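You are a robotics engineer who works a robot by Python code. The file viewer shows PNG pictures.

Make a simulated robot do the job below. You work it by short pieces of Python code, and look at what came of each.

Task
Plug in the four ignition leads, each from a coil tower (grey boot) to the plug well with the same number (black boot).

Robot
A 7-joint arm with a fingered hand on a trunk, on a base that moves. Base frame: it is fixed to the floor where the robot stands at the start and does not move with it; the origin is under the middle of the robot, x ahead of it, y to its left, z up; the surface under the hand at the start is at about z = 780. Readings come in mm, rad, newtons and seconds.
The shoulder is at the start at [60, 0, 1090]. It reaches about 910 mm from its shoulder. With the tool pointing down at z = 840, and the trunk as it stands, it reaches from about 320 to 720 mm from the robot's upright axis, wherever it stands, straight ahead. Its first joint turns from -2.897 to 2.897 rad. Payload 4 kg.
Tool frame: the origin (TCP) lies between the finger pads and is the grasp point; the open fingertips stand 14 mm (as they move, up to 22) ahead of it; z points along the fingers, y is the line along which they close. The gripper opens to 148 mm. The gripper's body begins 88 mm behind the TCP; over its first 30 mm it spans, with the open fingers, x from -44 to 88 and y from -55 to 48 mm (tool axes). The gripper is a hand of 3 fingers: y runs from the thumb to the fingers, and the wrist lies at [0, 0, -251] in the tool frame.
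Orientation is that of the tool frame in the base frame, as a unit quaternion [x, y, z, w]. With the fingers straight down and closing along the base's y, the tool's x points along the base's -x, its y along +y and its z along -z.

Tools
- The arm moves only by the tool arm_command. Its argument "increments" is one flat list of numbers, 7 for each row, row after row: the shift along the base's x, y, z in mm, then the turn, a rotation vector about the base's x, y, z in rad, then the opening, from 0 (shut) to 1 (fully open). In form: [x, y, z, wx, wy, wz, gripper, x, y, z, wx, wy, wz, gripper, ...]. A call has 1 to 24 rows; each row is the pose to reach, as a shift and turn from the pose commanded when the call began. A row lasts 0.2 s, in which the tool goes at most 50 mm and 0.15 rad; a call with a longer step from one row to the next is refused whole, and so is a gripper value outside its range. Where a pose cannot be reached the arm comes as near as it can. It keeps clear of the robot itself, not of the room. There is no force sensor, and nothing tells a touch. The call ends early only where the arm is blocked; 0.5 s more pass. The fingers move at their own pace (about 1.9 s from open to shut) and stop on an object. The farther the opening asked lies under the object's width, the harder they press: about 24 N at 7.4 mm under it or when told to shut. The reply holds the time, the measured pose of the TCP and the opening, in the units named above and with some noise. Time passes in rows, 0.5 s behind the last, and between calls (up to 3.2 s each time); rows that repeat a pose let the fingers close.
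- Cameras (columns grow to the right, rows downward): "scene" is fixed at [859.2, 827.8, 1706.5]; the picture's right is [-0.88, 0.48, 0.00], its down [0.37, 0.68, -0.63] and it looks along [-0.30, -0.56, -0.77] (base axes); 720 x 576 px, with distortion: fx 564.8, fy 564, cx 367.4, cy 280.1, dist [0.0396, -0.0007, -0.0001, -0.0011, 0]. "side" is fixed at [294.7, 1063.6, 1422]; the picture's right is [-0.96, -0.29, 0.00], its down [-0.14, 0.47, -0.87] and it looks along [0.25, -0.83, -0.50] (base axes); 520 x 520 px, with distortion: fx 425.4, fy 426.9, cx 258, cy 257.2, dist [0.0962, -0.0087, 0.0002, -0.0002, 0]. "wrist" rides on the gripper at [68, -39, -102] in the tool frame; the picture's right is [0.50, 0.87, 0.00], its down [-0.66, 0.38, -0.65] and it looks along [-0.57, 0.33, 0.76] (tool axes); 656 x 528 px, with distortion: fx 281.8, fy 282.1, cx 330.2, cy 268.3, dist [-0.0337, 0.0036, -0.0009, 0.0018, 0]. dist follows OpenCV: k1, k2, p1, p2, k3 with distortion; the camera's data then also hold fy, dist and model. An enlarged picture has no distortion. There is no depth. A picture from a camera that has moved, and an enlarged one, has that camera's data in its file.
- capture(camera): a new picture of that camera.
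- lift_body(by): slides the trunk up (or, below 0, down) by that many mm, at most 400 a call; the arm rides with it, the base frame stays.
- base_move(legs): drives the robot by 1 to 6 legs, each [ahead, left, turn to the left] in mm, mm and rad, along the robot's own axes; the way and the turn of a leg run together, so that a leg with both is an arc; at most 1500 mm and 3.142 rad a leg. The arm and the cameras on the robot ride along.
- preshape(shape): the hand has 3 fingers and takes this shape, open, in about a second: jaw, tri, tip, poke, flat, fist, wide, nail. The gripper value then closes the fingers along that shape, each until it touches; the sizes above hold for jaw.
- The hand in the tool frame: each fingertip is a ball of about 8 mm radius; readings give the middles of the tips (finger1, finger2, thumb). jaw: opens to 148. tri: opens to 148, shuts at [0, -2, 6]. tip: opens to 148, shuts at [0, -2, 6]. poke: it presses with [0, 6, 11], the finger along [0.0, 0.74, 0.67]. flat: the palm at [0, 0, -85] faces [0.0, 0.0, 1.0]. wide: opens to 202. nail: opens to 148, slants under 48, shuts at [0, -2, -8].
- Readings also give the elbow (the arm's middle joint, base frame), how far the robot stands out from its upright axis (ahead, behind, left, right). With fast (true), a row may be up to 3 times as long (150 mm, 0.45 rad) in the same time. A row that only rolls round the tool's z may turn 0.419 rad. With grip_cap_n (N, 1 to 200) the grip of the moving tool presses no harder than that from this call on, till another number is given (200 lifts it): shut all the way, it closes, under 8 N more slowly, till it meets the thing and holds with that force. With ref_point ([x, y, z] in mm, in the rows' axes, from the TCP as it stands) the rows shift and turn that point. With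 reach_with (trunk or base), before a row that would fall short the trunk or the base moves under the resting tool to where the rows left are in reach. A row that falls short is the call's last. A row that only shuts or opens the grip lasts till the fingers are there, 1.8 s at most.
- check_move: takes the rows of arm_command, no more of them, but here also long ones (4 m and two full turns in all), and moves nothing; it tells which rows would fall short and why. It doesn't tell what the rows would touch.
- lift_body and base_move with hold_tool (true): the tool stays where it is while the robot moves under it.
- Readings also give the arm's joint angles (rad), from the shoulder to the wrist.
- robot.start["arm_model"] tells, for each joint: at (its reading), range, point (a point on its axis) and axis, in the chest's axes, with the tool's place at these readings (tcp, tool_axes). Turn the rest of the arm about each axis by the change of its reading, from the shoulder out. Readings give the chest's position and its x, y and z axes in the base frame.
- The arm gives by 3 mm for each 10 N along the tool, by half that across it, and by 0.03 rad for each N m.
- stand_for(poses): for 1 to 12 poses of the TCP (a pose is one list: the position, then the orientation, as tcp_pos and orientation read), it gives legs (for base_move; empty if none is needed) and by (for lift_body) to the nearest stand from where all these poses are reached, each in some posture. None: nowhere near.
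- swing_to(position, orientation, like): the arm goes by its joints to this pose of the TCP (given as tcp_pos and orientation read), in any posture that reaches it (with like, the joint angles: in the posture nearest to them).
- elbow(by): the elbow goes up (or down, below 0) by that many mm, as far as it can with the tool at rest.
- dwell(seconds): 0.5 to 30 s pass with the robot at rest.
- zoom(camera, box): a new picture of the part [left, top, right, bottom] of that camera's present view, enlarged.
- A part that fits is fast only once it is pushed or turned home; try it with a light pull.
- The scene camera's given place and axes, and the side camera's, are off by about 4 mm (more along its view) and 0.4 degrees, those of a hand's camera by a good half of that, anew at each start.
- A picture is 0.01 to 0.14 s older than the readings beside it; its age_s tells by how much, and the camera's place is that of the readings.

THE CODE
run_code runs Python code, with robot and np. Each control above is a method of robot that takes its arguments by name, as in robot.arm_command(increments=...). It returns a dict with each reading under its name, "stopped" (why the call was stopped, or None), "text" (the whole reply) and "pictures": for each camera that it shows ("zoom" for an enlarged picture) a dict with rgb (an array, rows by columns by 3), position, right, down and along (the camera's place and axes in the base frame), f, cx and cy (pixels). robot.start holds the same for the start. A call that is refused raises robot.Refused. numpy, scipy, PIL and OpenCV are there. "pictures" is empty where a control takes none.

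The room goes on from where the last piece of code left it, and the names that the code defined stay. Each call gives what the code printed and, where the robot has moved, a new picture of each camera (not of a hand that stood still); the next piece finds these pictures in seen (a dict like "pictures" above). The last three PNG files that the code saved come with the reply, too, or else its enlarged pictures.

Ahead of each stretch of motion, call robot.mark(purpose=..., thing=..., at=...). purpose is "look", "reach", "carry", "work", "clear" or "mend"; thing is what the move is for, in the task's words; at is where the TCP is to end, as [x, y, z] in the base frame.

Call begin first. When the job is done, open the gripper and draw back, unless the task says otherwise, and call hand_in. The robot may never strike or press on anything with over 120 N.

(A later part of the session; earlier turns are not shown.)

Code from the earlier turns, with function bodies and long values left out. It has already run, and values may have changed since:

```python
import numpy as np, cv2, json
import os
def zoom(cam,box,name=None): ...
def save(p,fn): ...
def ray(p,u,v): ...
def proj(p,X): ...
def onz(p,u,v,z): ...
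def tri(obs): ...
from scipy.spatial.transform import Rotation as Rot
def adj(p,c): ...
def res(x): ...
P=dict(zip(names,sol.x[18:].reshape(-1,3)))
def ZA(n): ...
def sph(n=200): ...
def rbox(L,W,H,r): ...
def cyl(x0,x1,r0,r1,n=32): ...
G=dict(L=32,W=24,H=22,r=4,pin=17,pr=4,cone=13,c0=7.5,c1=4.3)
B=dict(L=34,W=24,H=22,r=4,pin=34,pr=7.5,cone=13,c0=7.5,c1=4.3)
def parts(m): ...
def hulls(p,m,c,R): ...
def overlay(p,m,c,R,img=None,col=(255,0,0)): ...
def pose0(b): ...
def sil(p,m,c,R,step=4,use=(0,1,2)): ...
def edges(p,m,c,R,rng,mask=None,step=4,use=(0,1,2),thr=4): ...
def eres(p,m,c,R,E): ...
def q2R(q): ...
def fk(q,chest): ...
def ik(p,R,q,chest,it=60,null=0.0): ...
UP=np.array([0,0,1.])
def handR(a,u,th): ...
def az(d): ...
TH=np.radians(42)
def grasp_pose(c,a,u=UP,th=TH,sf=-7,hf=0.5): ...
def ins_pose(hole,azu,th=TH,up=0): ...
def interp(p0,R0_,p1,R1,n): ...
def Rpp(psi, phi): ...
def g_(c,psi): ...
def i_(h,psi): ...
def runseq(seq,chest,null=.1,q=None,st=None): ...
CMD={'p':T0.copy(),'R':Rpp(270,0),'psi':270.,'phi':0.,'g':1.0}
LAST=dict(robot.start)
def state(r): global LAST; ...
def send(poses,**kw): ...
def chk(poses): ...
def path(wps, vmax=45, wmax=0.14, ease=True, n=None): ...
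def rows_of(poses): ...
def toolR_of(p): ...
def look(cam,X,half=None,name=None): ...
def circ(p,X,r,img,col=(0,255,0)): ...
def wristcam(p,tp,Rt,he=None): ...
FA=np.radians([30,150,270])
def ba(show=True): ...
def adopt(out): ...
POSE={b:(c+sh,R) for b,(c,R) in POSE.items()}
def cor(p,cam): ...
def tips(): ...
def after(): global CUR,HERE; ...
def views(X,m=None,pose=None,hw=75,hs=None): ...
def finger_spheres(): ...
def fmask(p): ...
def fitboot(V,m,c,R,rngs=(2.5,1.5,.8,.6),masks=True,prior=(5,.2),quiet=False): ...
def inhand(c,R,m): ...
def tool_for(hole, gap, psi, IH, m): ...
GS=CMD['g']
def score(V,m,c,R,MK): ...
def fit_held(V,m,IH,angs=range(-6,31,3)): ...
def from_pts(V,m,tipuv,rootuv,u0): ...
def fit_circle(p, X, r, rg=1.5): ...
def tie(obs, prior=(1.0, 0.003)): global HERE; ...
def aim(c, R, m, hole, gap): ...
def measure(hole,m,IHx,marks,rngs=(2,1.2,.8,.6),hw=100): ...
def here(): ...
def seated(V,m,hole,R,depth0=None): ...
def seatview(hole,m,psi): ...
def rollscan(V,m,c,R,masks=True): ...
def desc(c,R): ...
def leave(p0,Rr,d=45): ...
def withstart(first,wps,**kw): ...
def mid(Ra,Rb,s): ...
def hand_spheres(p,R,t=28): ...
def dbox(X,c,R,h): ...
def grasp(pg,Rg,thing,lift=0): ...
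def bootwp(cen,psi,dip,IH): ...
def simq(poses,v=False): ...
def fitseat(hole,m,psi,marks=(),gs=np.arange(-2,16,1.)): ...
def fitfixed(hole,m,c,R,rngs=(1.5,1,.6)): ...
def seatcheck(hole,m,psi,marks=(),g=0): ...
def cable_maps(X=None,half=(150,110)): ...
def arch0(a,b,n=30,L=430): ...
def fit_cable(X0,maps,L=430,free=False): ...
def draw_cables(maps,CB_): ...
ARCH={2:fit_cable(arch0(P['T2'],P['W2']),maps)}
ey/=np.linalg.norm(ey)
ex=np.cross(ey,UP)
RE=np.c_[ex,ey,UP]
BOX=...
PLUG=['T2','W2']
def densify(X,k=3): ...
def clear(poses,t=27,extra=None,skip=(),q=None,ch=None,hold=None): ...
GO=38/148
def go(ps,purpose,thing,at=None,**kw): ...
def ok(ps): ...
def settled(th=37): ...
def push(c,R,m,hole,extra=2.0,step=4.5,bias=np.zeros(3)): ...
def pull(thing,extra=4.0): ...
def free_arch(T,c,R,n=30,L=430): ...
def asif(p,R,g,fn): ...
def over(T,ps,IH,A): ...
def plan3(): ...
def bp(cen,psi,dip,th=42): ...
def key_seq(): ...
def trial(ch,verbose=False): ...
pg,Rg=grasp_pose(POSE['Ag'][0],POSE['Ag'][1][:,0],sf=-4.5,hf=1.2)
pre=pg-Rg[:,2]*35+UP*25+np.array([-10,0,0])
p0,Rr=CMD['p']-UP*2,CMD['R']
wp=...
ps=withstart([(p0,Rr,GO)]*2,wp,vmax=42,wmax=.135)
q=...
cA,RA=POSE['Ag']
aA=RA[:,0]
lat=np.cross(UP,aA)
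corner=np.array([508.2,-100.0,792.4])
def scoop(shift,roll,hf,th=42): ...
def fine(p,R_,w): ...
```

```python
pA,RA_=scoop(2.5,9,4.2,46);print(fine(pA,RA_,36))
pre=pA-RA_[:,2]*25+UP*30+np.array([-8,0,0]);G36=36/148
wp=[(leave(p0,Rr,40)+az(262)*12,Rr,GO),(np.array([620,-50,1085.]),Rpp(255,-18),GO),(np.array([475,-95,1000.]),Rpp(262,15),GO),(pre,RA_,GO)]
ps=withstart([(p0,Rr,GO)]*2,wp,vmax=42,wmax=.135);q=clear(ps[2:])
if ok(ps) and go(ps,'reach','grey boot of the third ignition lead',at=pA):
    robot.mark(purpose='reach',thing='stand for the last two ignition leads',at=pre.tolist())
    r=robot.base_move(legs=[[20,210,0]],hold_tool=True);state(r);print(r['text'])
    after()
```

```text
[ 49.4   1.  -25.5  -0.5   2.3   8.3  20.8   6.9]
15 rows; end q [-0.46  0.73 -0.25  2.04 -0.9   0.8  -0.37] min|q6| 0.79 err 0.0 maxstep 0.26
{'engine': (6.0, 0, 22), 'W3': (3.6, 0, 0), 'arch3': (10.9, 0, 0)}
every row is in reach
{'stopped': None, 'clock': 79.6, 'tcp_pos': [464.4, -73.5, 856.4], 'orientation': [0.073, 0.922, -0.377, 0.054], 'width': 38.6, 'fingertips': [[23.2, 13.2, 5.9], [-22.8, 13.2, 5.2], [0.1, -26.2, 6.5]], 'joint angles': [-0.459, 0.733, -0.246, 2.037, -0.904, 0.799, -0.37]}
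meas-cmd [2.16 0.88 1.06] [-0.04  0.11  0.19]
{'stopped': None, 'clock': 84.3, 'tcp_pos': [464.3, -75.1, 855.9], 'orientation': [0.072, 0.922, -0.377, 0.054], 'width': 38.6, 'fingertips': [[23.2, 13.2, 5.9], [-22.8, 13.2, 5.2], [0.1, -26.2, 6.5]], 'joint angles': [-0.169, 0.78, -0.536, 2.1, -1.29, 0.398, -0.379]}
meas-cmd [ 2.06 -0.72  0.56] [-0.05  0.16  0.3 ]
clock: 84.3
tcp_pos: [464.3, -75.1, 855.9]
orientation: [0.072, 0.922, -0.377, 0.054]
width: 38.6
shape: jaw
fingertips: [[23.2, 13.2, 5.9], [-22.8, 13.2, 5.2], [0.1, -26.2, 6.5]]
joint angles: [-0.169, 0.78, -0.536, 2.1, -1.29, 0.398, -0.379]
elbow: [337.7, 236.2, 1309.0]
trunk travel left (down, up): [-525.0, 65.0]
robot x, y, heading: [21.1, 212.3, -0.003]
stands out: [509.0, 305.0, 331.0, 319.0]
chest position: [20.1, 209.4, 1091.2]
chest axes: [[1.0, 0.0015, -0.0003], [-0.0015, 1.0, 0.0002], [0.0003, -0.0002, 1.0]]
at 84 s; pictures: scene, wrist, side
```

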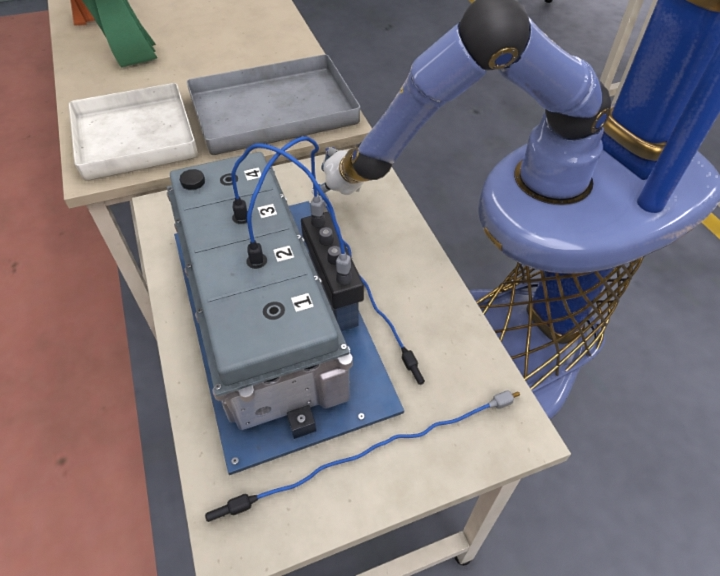

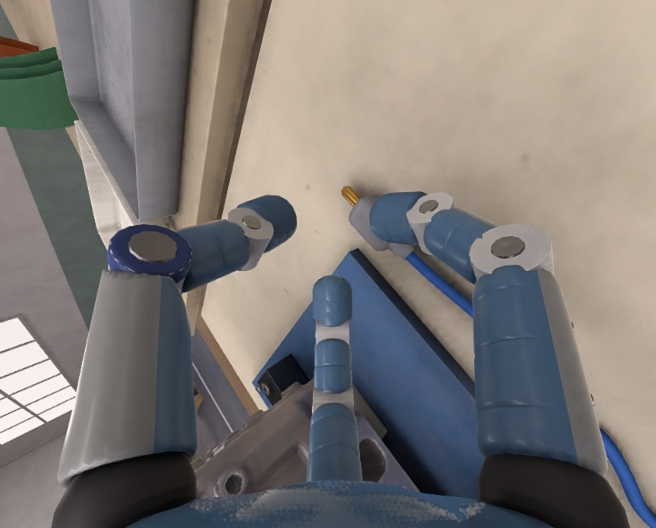

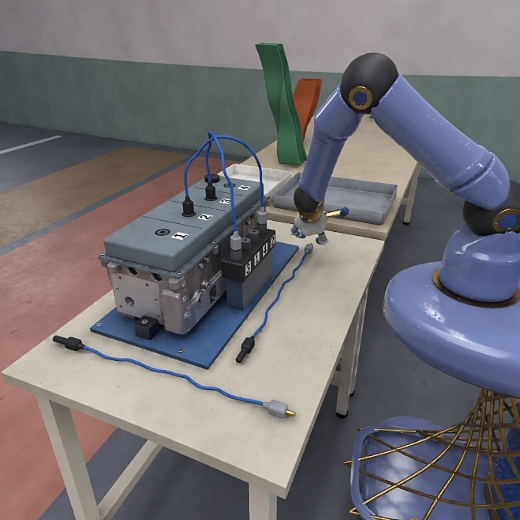

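```python
HERE=(np.array(LAST['tcp_pos']),q2R(LAST['orientation']))
w=look('wrist',cA+aA*5,half=55);c,R=fitboot([w],G,cA,RA,rngs=(3,2,1,.6),prior=(3,.01));print(c-cA, 'along view',w['along'])
uvb=proj(w,c+R[:,0]*20)
w2=look('wrist',corner,half=55);im=np.ascontiguousarray(w2['rgb']).copy();q_=proj(w2,corner);print(q_);cv2.circle(im,(int(q_[0]),int(q_[1])),3,(255,0,0),-1);save(im,'b.png')
s_=look('side',cA+[0,0,40]);save(circ(s_,tips(),8,overlay(s_,G,cA,RA)),'c.png')
```

```text
fit n [110] med [0.07]
[ 0.2   1.2  -0.37] along view [ 0.65 -0.35 -0.67]
[328.82 262.26]
at 84 s; pictures: a.png, b.png, c.png
```

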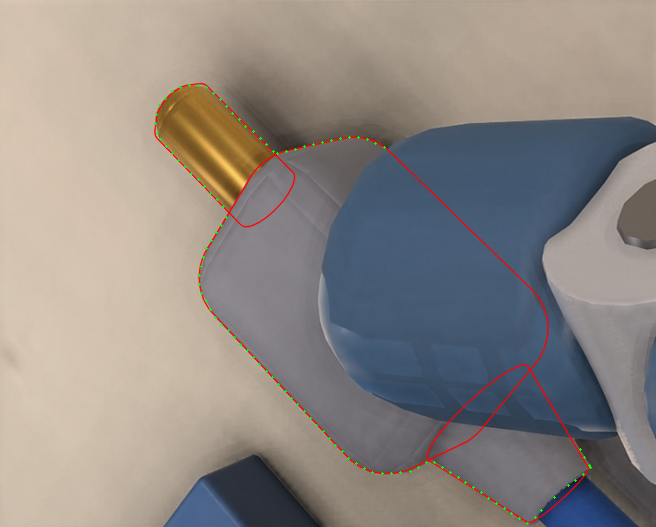

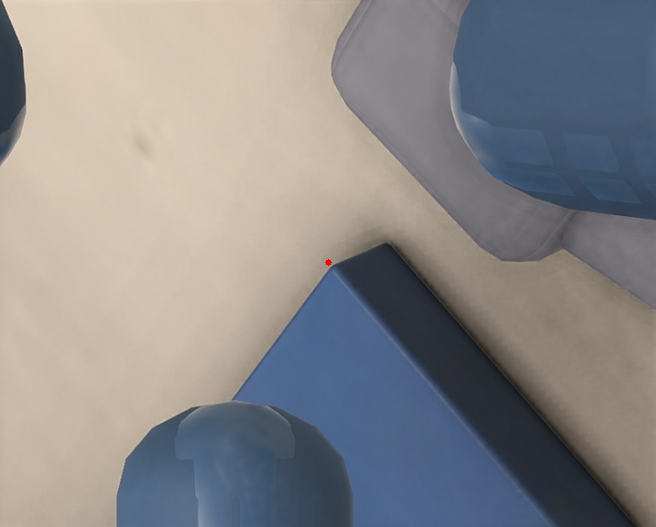

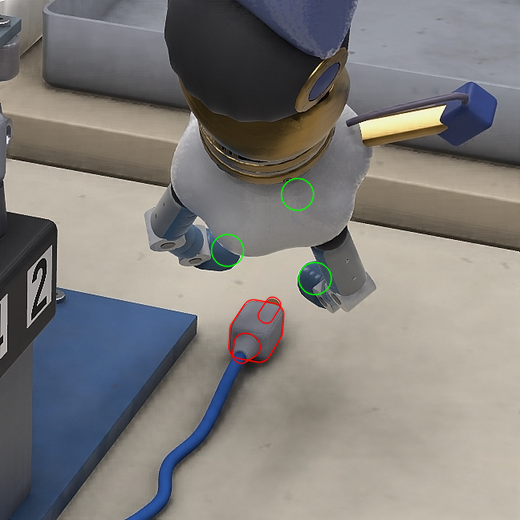

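```python
CMD['p']=HERE[0]+np.array([-.2,-.8,.4]);CMD['R']=mid(CMD['R'],HERE[1],.6)
ps=path([(pA+UP*14,RA_,GO),(pA,RA_,GO)],vmax=15)+[(*scoop(7.5,6,3.6,44),GO),(*scoop(11.5,2.5,3.0,43),GO),(*scoop(14,0,2.7),GO)]
for p_,R_,g_ in ps[-5:]: print(fine(p_,R_,38))
clear(ps)
go(ps,'reach','grey boot of the third ignition lead');after()
cg=cA-lat*10
V=[look('wrist',cg,half=100),look('side',cg)];c,R=fitboot(V,G,cg,RA,rngs=(4,2.5,1.5,1,.6));desc(c,R);inhand(c,R,G);print((c-cA)@RA);os.remove('c.png')
```

```text
[ 50.4   7.1 -26.3   5.7   7.3  14.8  21.7  13.3]
[ 50.3   0.5 -26.3  -1.    1.6   8.1  21.7   6.7]
[ 55.5   1.1 -31.5  -0.4   1.4   6.1  16.8   4.7]
[ 59.7   1.9 -35.7   0.4   0.9   4.   12.9   2.5]
[ 62.3   2.6 -38.3   1.1   1.7   2.6  10.3   1.1]
8 rows; end q [-0.09  0.96 -0.44  1.94 -1.18  0.53 -0.52] min|q6| 0.31 err 0.0 maxstep 0.12
{'coil': (25.0, 7, 35), 'towers': (30.6, 7, 36), 'plate': (-0.2, 6, 14), 'table': (-0.1, 4, 0), 'T2': (28.4, 7, 36)}
{'stopped': None, 'clock': 86.2, 'tcp_pos': [461.5, -89.3, 806.2], 'orientation': [0.044, 0.913, -0.405, -0.018], 'width': 38.7, 'fingertips': [[23.2, 13.2, 5.9], [-23.0, 12.6, 5.6], [0.1, -26.2, 6.5]], 'joint angles': [-0.084, 0.958, -0.436, 1.95, -1.185, 0.52, -0.525]}
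meas-cmd [-0.33  0.85 -0.25] [ 0.15 -0.17  0.2 ]
fit n [128, 23] med [0.09, 0.47]
centre [466.33 -90.27 791.98] azimuth 261.9 dip 1.9 roll 2.9 up face [-0.05 -0.03  1.  ]
in hand: centre [-4.67 10.59  9.68] axis [ 0.04 -0.64  0.76] theta 40.2 tips in boot frame [[-3.3, -28.0, 1.9], [-5.2, 18.1, 0.2], [21.5, -2.3, 30.3]]
[-1.93 -9.52  0.42]
at 86 s; pictures: scene, wrist, side, a.png, b.png
```

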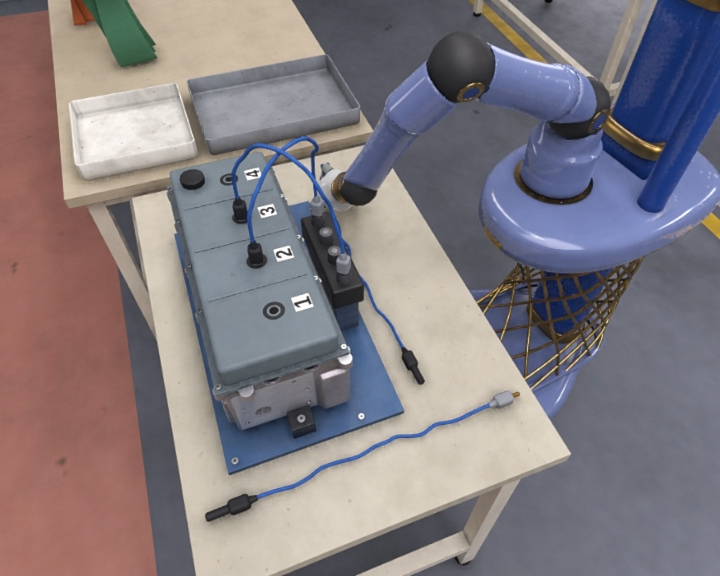

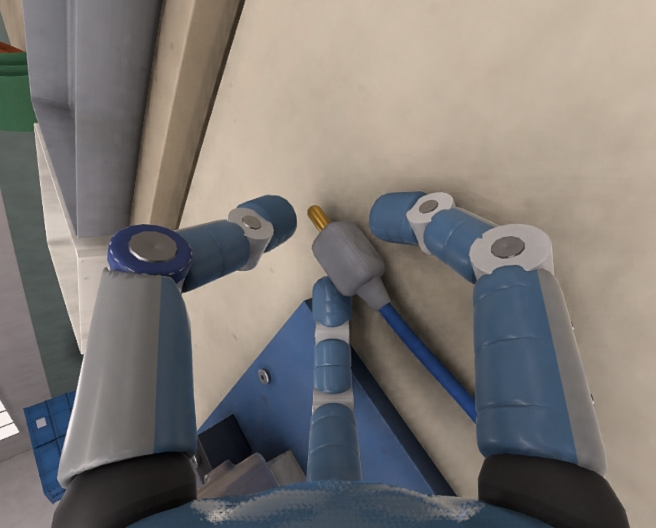

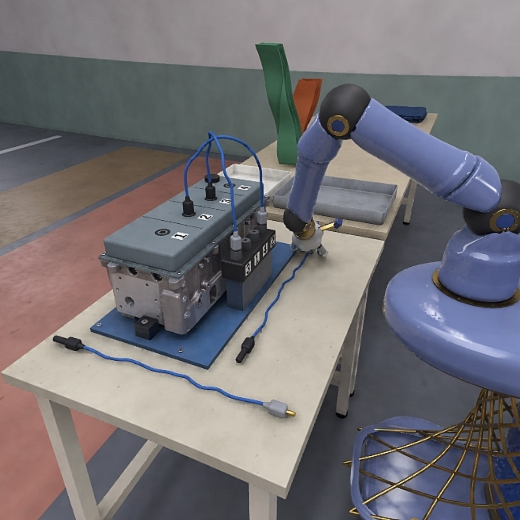

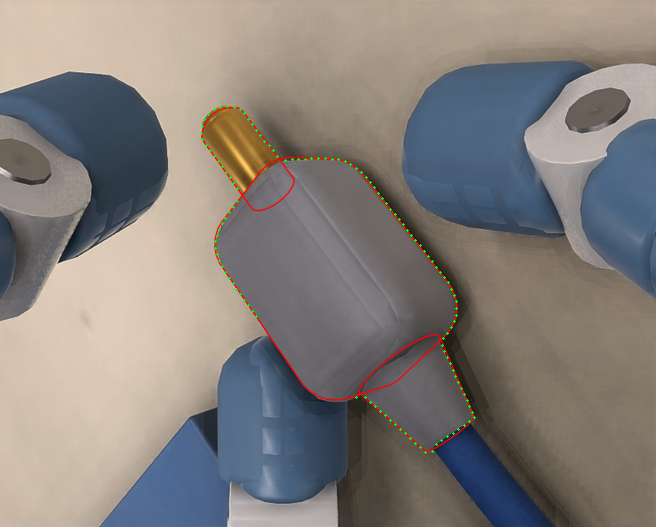

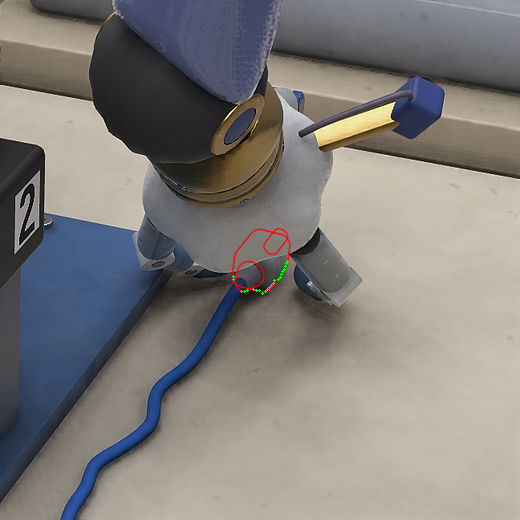

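```python
c[2]=791.6;pg,Rg=grasp_pose(c-lat*1.5,az(262),sf=-4.5,hf=1.0);print(pg-CMD['p'],fine(pg,Rg,26))
IHg=(np.array([0,5.,9.5]),settled(38)[1])
def planA():
    pT,RT=tool_for(P['T1'],12,212,IHg,G)
    wp=[bootwp([455,-85,880],262,12,IHg),bootwp([455,-20,1000],252,40,IHg),bootwp([500,110,1050],228,72,IHg),(pT+np.array([-22,-15,18]),RT,GS),(pT,RT,GS)]
    return path(wp,vmax=36,wmax=.11)
psA=asif(pg,Rg,GS,planA);q=clear(psA,t=18,hold=(*IHg,G))
p_,R_=tool_for(P['T1'],-16,212,IHg,G);clear([(p_,R_,GO)]*2,t=26,q=q)
if ok([(pg,Rg,GS)]+psA):
    go([((pg+CMD['p'])/2,mid(CMD['R'],Rg,.5),30/148),(pg,Rg,GS),(pg,Rg,GS),(pg,Rg,GS)],'reach','grey boot of the third ignition lead');after()
    V=[look('wrist',c,half=100)];c,R=fitboot(V,G,c-lat*1.5+UP*3,R,rngs=(3,1.5,1,.6),prior=(2,.08));desc(c,R);IH=inhand(c,R,G);os.remove('b.png')
```

```text
[ 3.22  1.62 -1.67] [ 53.9   3.2 -29.9   1.7   3.1   3.2   8.3   1.7]
20 rows; end q [ 0.46  0.28  0.23  2.1   0.99  0.49 -1.64] min|q6| 0.49 err 0.0 maxstep 0.20
{'engine': (36.1, 19, 14), 'coil': (27.4, 0, 35), 'towers': (11.8, 19, 48), 'plate': (18.8, 0, 14), 'table': (16.6, 0, 47), 'T2': (22.0, 0, 36), 'T3': (21.4, 19, 0), 'arch2': (13.5, 17, 18), 'arch3': (21.3, 19, 3)}
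2 rows; end q [ 0.49  0.34  0.27  2.13  1.09  0.43 -1.77] min|q6| 0.43 err 0.0 maxstep 0.14
{'engine': (26.6, 0, 14), 'flange': (21.3, 1, 11), 'coil': (15.7, 1, 22), 'towers': (-1.1, 0, 22), 'T3': (5.8, 1, 1), 'arch2': (25.6, 0, 33), 'arch3': (17.4, 0, 3)}
every row is in reach
{'stopped': None, 'clock': 87.5, 'tcp_pos': [464.3, -88.0, 803.5], 'orientation': [0.061, 0.912, -0.405, -0.027], 'width': 26.3, 'fingertips': [[15.5, 4.4, 3.1], [-16.5, 5.7, 3.7], [-0.9, -10.0, -0.3]], 'joint angles': [-0.061, 0.965, -0.401, 1.911, -1.122, 0.571, -0.564]}
meas-cmd [-0.76  0.54 -1.29] [ 0.11 -0.02  0.35]
fit n [67] med [0.07]
centre [465.47 -91.89 794.95] azimuth 261.4 dip 3.3 roll -0.6 up face [ 0.   -0.06  1.  ]
in hand: centre [-1.28  4.5   8.74] axis [ 0.01 -0.63  0.78] theta 38.8 tips in boot frame [[-4.1, -16.9, 3.4], [-4.9, 15.1, 2.4], [2.0, -0.5, 17.0]]
at 87 s; pictures: scene, wrist, side, a.png
```

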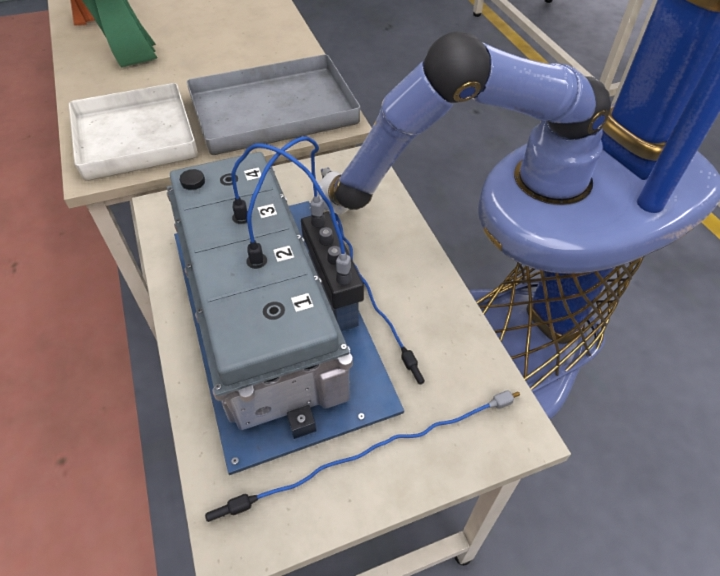

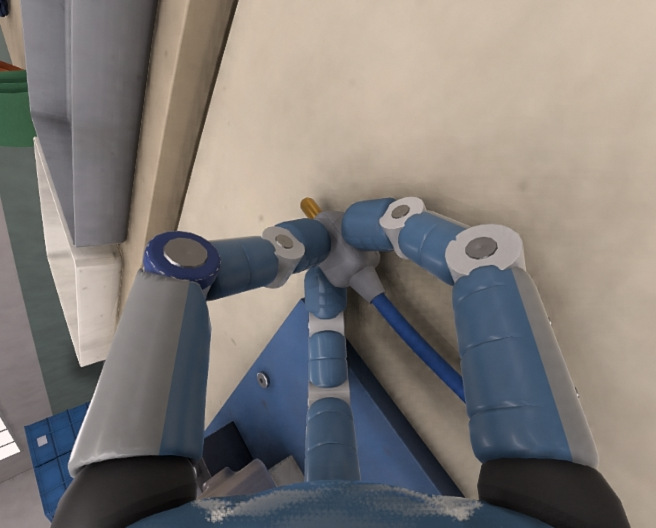

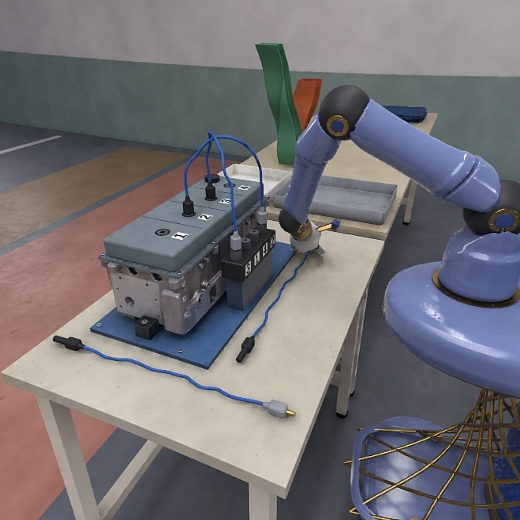

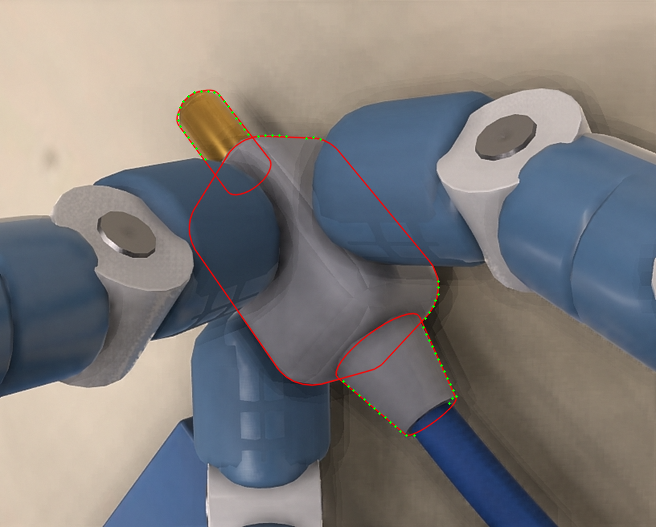

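```python
go(psA,'carry','grey boot to coil tower 1');after()
V,c,R,IH2=measure(P['T1'],G,IHg,[('T1',4.8)],rngs=(3,2,1.2,.8,.6))
```

```text
{'stopped': None, 'clock': 92.0, 'tcp_pos': [577.3, 196.4, 998.9], 'orientation': [0.457, 0.828, 0.284, 0.158], 'width': 22.4, 'fingertips': [[14.3, 5.6, 3.1], [-15.7, 5.7, 2.8], [0.0, -7.7, 0.9]], 'joint angles': [0.449, 0.279, 0.218, 2.098, 0.986, 0.489, -1.641]}
meas-cmd [ 2.12 -0.24 -3.32] [-0.14 -0.    0.17]
tie [ 0.41 -0.29  0.49] [-0.01 -0.01 -0.  ] res [0.   0.01]
fit n [65, 62, 59] med [0.19, 0.07, 0.19]
in hand: centre [-0.16  5.38  8.59] axis [-0.02 -0.59  0.81] theta 36.3 tips in boot frame [[-4.8, -14.4, 2.8], [-4.6, 15.5, 3.5], [1.5, -0.5, 15.1]]
tip-hole [ 3.49 -0.77 10.13] axis [0.034, 0.001, -0.999] true-cmd [ 2.53 -0.53 -2.83]
at 92 s; pictures: scene, wrist, side, a.png, b.png, c.png
```

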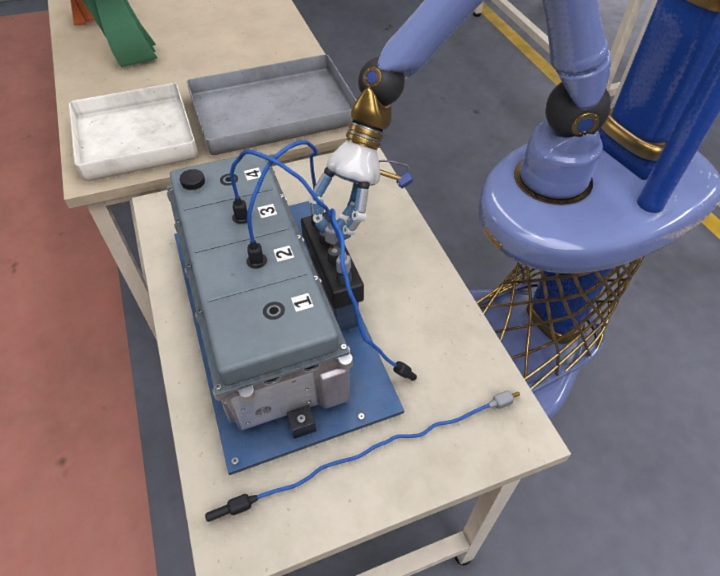

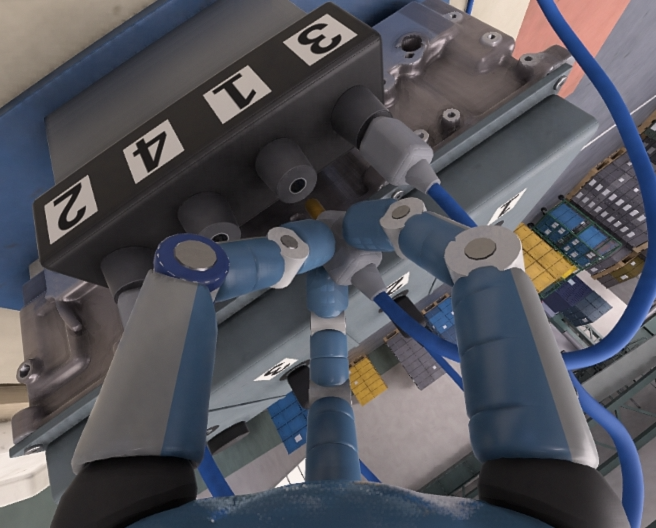

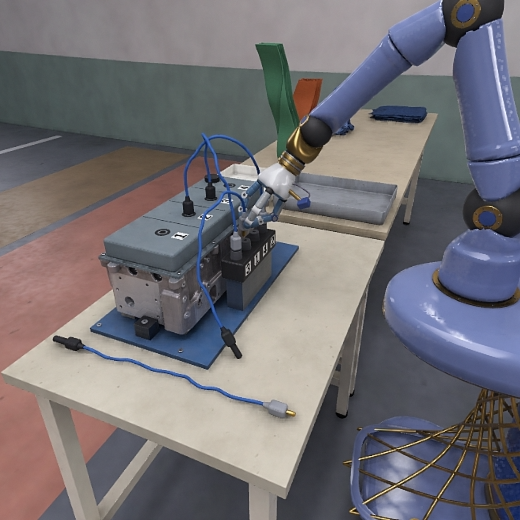

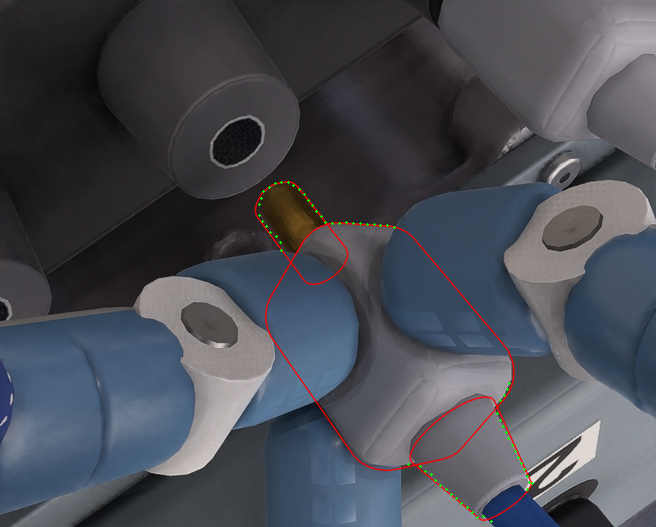

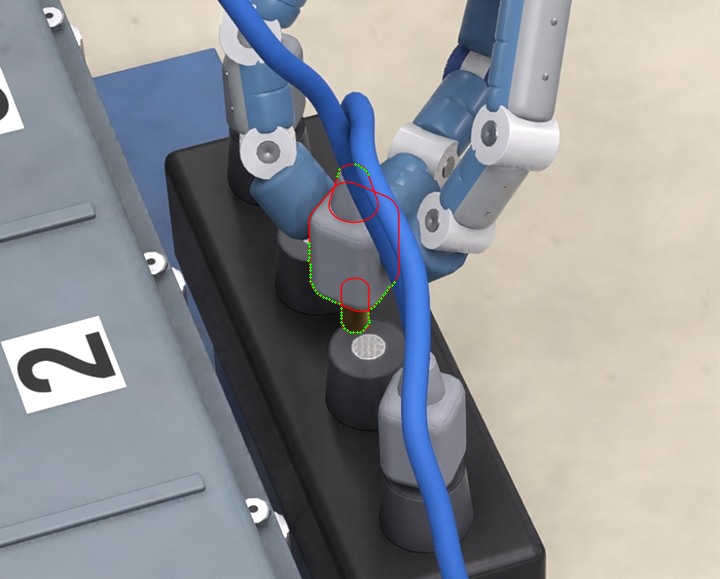

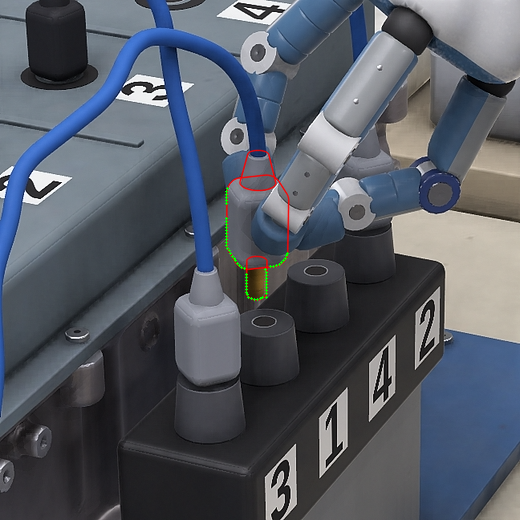

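```python
V=[look('wrist',c+R[:,0]*15,half=100),look('side',c+R[:,0]*15),look('scene',c+R[:,0]*15)]
c2,R2=fitboot(V,G,c,R,rngs=(1.5,.7));IH2=inhand(c2,R2,G);d=c2+R2[:,0]*33-(c+R[:,0]*33);print('drift',d,'tip-hole',c2+R2[:,0]*33-P['T1'])
if np.linalg.norm(d)<2:
    ps=push(c2,R2,G,P['T1'],extra=8,step=4.5)
    go(ps,'work','press grey boot into coil tower 1');after()
    V=seatcheck(P['T1'],G,212)
```

```text
fit n [67, 62, 61] med [0.22, 0.13, 0.07]
in hand: centre [-0.17  5.34  8.63] axis [-0.01 -0.59  0.81] theta 36.3 tips in boot frame [[-4.8, -14.4, 2.8], [-4.7, 15.5, 3.4], [1.5, -0.4, 15.1]]
drift [-0.03  0.02 -0.07] tip-hole [ 3.46 -0.75 10.07]
{'stopped': None, 'clock': 94.3, 'tcp_pos': [573.3, 197.1, 972.0], 'orientation': [0.459, 0.83, 0.278, 0.149], 'width': 23.8, 'fingertips': [[14.3, 5.6, 3.1], [-16.2, 7.1, 3.9], [-0.4, -5.2, 0.9]], 'joint angles': [0.469, 0.335, 0.246, 2.119, 1.04, 0.44, -1.717]}
meas-cmd [ 0.38 -0.34  3.55] [-0.17 -0.62  0.27]
at 94 s; pictures: scene, wrist, side, a.png
```

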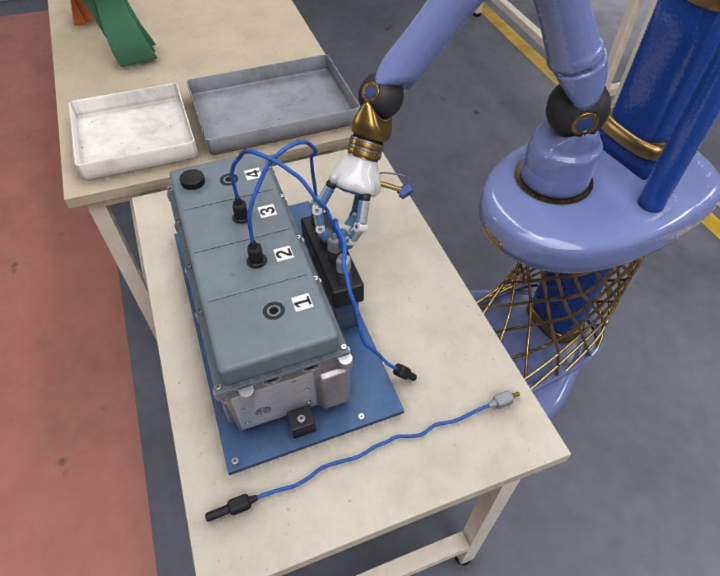

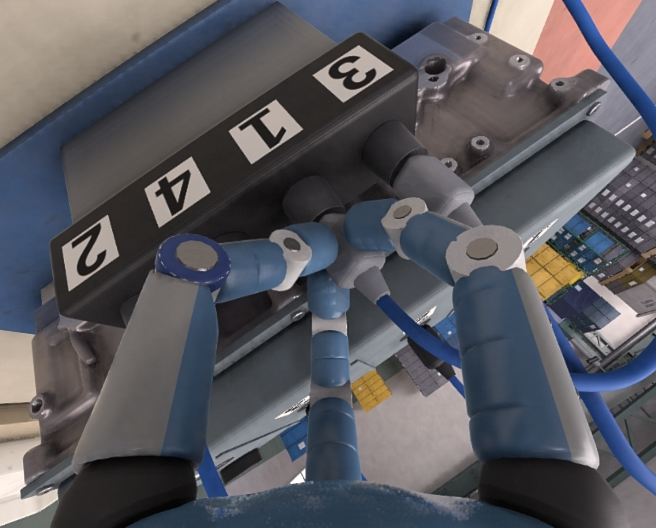

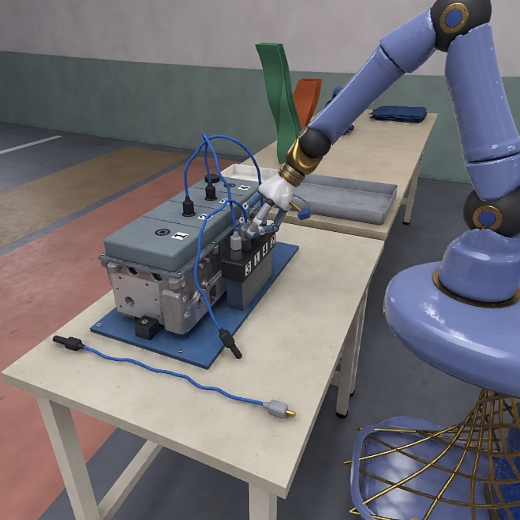

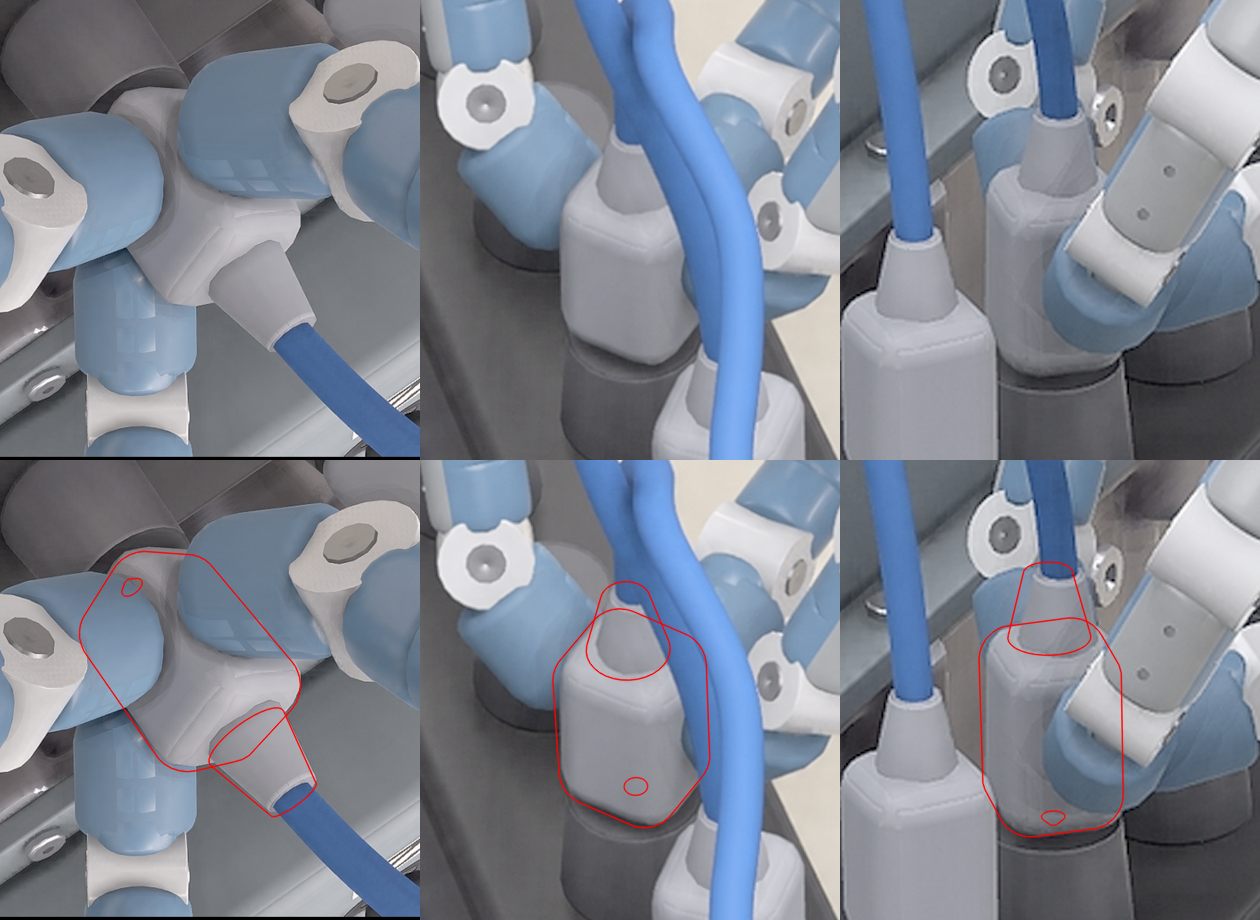

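```python
pull('grey boot in coil tower 1',extra=6.5);PLUG.append('T1')
V=seatcheck(P['T1'],G,212)
X0=np.array([555,430,820.])
b=look('scene',X0);save(b,'b.png');d=look('side',X0);save(d,'c.png')
```

```text
{'stopped': None, 'clock': 95.3, 'tcp_pos': [572.5, 197.5, 974.6], 'orientation': [0.461, 0.83, 0.277, 0.147], 'width': 23.0, 'fingertips': [[15.4, 3.4, 2.9], [-15.8, 4.7, 2.9], [0.5, -7.6, -0.2]], 'joint angles': [0.452, 0.326, 0.23, 2.108, 1.005, 0.454, -1.674]}
meas-cmd [-0.42  0.06 -3.9 ] [-0.13 -0.31  0.13]
at 95 s; pictures: scene, wrist, side, a.png, b.png, c.png
```

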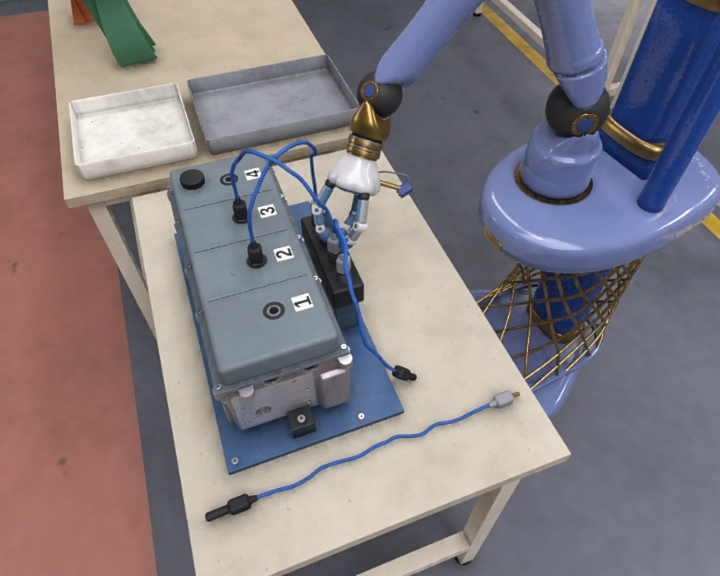

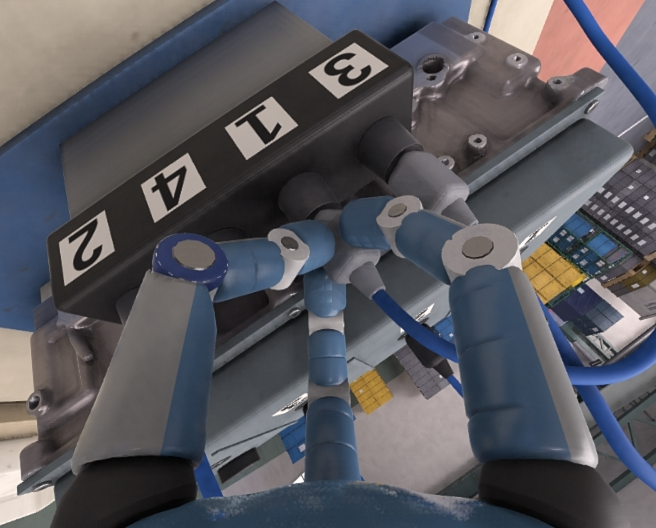

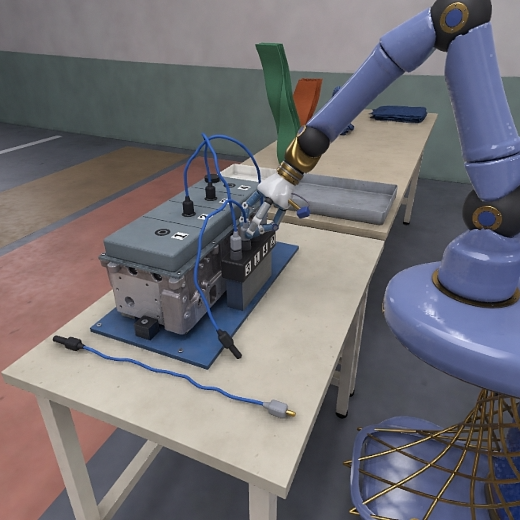

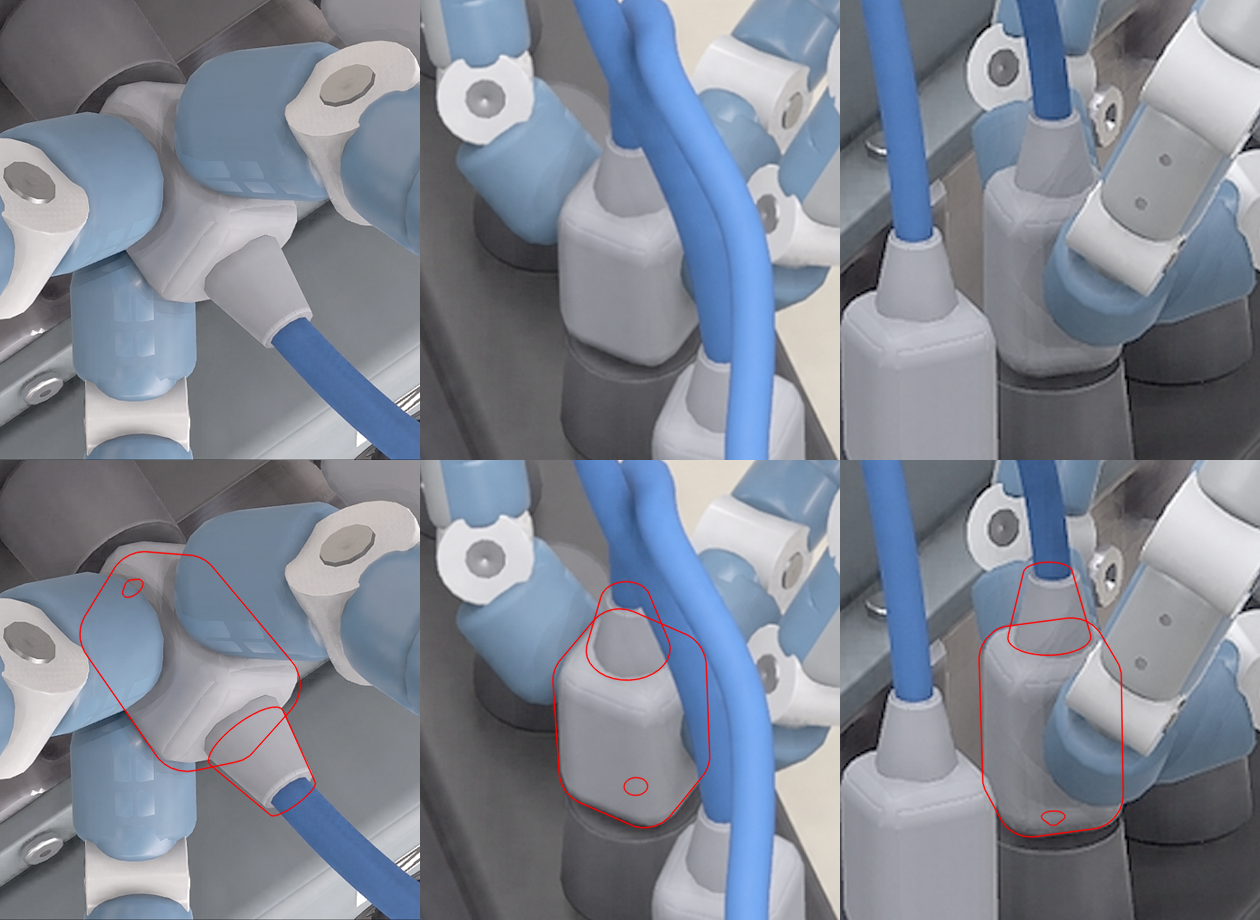

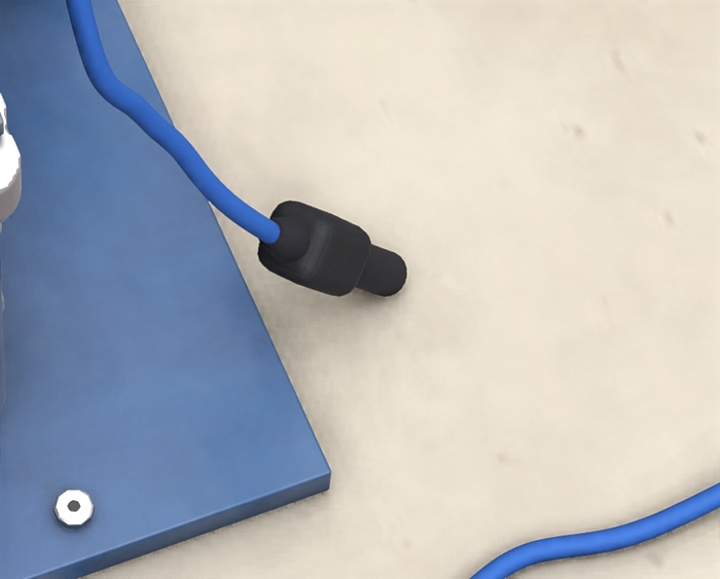

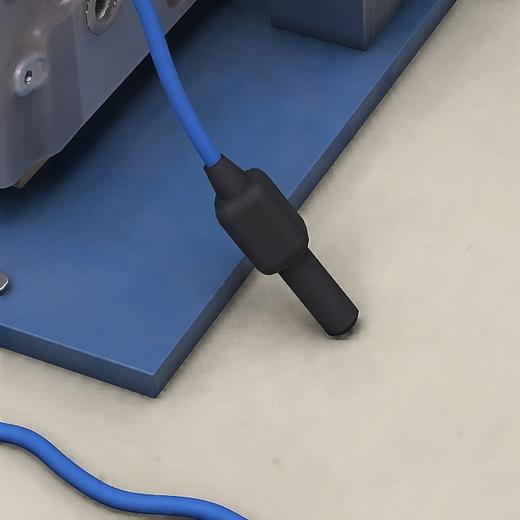

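```python
c,R=from_pts([b,d],B,[(386,272),(343,322)],[(275,236),(214,162)],UP)
c,R=rollscan([b,d],B,c,R,masks=False);desc(c,R);CB=(c,R)
save(cv2.resize(np.vstack([np.hstack([overlay(b,B,c,R)[170:320,240:440],b['rgb'][170:320,240:440]]),np.hstack([overlay(d,B,c,R)[140:350,180:380],d['rgb'][140:350,180:380]])]),None,fx=2.5,fy=2.5,interpolation=cv2.INTER_CUBIC),'c.png')
maps=cable_maps(np.array([620,260,1010.]),(150,130))
FA1=fit_cable(free_arch(P['T1'],*CB),maps)
for k in(2,3): ARCH[k]=fit_cable(ARCH[k],maps)
draw_cables(maps,[FA1,ARCH[2],ARCH[3]]);print(FA1[::3].round(),ARCH[3][::3].round())
for k in range(4):
    u=Rot.from_rotvec(R[:,0]*k*np.pi/2).as_matrix()@R[:,2];print(k,u,'z_h',handR(R[:,0],u,TH)[:,2])
```

```text
len 79.8 [0.2, 0.2] [0.3, 0.3]
[(241, -45), (247, -30), (249, -15), (250, 0), (174, 15), (175, 30)]
fit n [108, 162] med [0.07, 0.09]
centre [560.94 413.55 824.2 ] azimuth 183.0 dip 55.0 roll -27.3 up face [-0.7  -0.5   0.51]
[[ 583.  202.  999.]
 [ 590.  210. 1039.]
 [ 599.  239. 1066.]
 [ 602.  280. 1073.]
 [ 617.  319. 1063.]
 [ 627.  351. 1036.]
 [ 628.  376.  997.]
 [ 627.  394.  956.]
 [ 611.  404.  915.]
 [ 592.  413.  874.]] [[ 590.  252.  999.]
 [ 595.  249. 1043.]
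 [ 607.  244. 1087.]
 [ 625.  243. 1128.]
 [ 643.  230. 1164.]
 [ 663.  200. 1181.]
 [ 680.  161. 1176.]
 [ 696.  129. 1156.]
 [ 711.  111. 1121.]
 [ 711.  100. 1080.]]
0 [-0.7  -0.5   0.51] z_h [ 0.04  0.31 -0.95]
1 [-0.42  0.87  0.26] z_h [-0.14 -0.6  -0.78]
2 [ 0.7   0.5  -0.51] z_h [-0.9  -0.35 -0.27]
3 [ 0.42 -0.87 -0.26] z_h [-0.71  0.56 -0.43]
at 95 s; pictures: c.png, a.png, b.png
```

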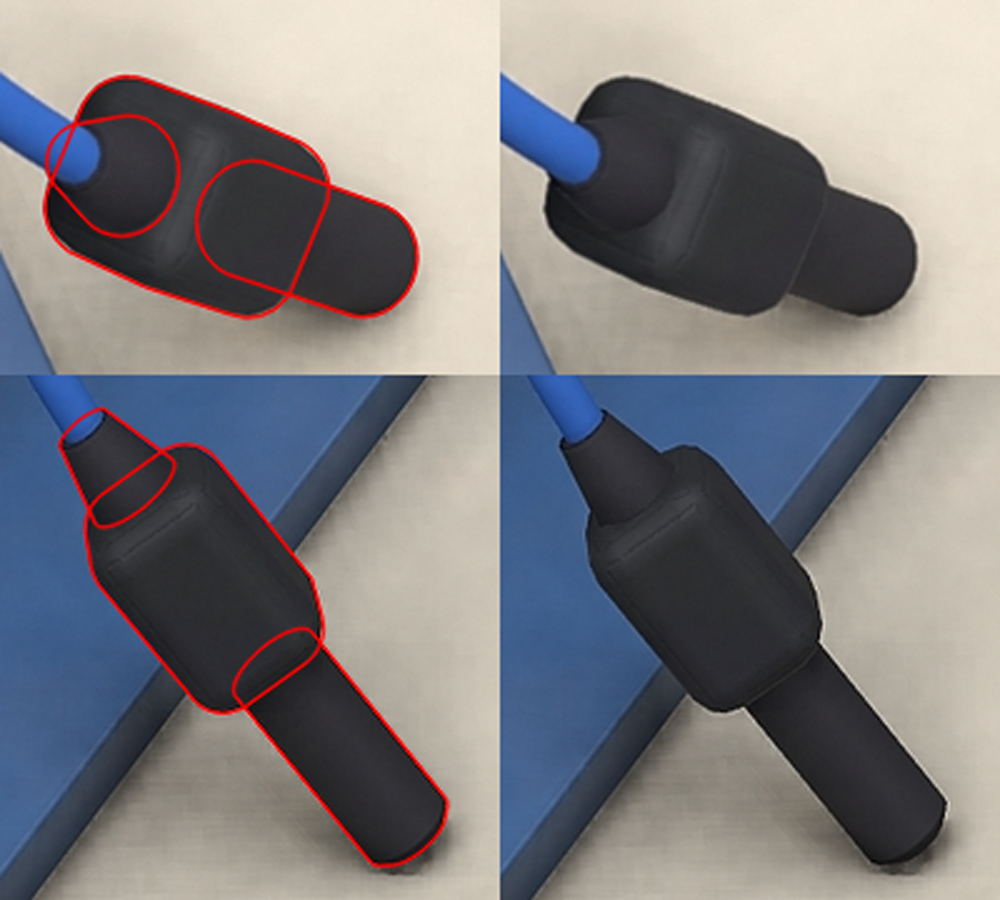

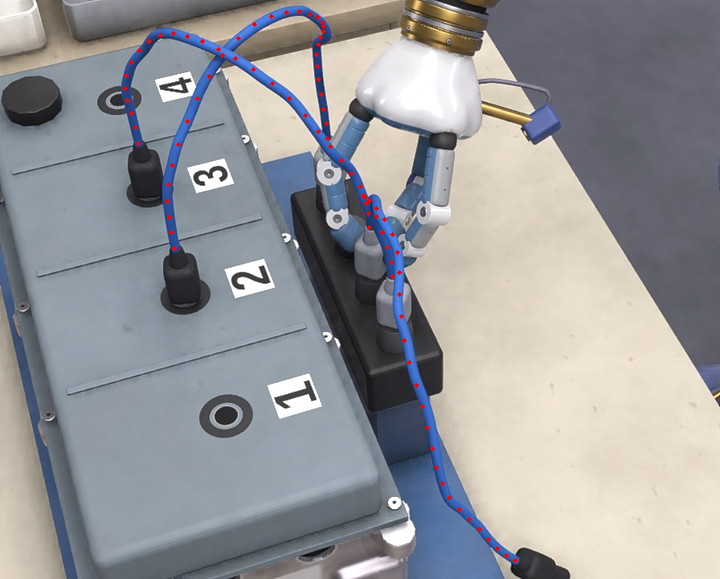

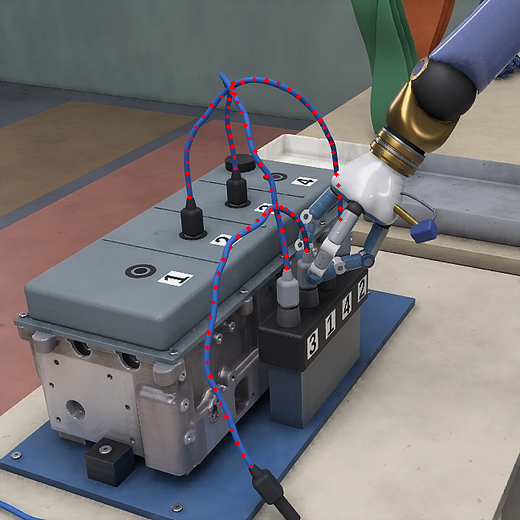

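```python
pg,Rg=grasp_pose(CB[0],CB[1][:,0],CB[1][:,2],sf=-4.5,hf=1);pre=pg-Rg[:,2]*35+CB[1][:,2]*22
p0,Rr=CMD['p']-UP*2.5,CMD['R']
wp=[(leave(p0,Rr,40)+az(200)*8,Rr,GO),(np.array([475,235,1015.]),mid(Rr,Rg,.35),GO),(np.array([490,350,940.]),mid(Rr,Rg,.85),GO),(pre,Rg,GO)]
ps=withstart([(p0,Rr,GO)]*2,wp,vmax=40,wmax=.13);q=clear(ps[2:],extra={'free':FA1});q=clear([(pg,Rg,GO)]*2,q=q,extra={'free':FA1});ok(ps)
IHg=(np.array([0,5.,9.]),settled(35)[1])
def plan1():
    pT,RT=tool_for(P['W1'],12,135,IHg,B)
    R1_=bootwp([0,0,0],180,70,IHg)[1]
    wp=[(CMD['p']+np.array([-5,12,80]),mid(CMD['R'],R1_,.3),GS),bootwp([585,440,1060],170,72,IHg),bootwp([665,400,1115],145,84,IHg),(pT,RT,GS)]
    return path(wp,vmax=36,wmax=.12)
ps1=asif(pg,Rg,GS,plan1);q=clear(ps1,t=18,q=q,hold=(*IHg,B));print(over(P['T1'],ps1,IHg,ARCH[3]))
```

```text
11 rows; end q [-0.02  0.63  0.24  1.86  0.28  0.58 -0.44] min|q6| 0.50 err 0.0 maxstep 0.28
{'engine': (35.2, 0, 14), 'flange': (36.3, 0, 11), 'coil': (31.9, 0, 22), 'towers': (16.1, 0, 22), 'T3': (20.9, 0, 0), 'T1': (4.8, 0, 0), 'arch2': (22.7, 0, 19), 'arch3': (29.3, 0, 2), 'archfree': (12.0, 0, 0)}
2 rows; end q [-0.08  0.77  0.23  1.77  0.27  0.52 -0.42] min|q6| 0.52 err 0.0 maxstep 0.14
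{'plate': (21.3, 1, 11), 'table': (32.6, 1, 22), 'archfree': (19.1, 0, 11)}
every row is in reach
16 rows; end q [-0.59  0.82 -0.48  0.98 -0.21  1.11  1.16] min|q6| 0.53 err 0.0 maxstep 0.18
{'engine': (11.7, 15, 48), 'plate': (36.2, 0, 48), 'table': (15.6, 0, 48)}
[58, 70, 86, 94, 101, 107, 104, 109, 105, 102, 93, 90, 80, 68, 54, 50]
at 95 s; pictures: scene, wrist, side
```

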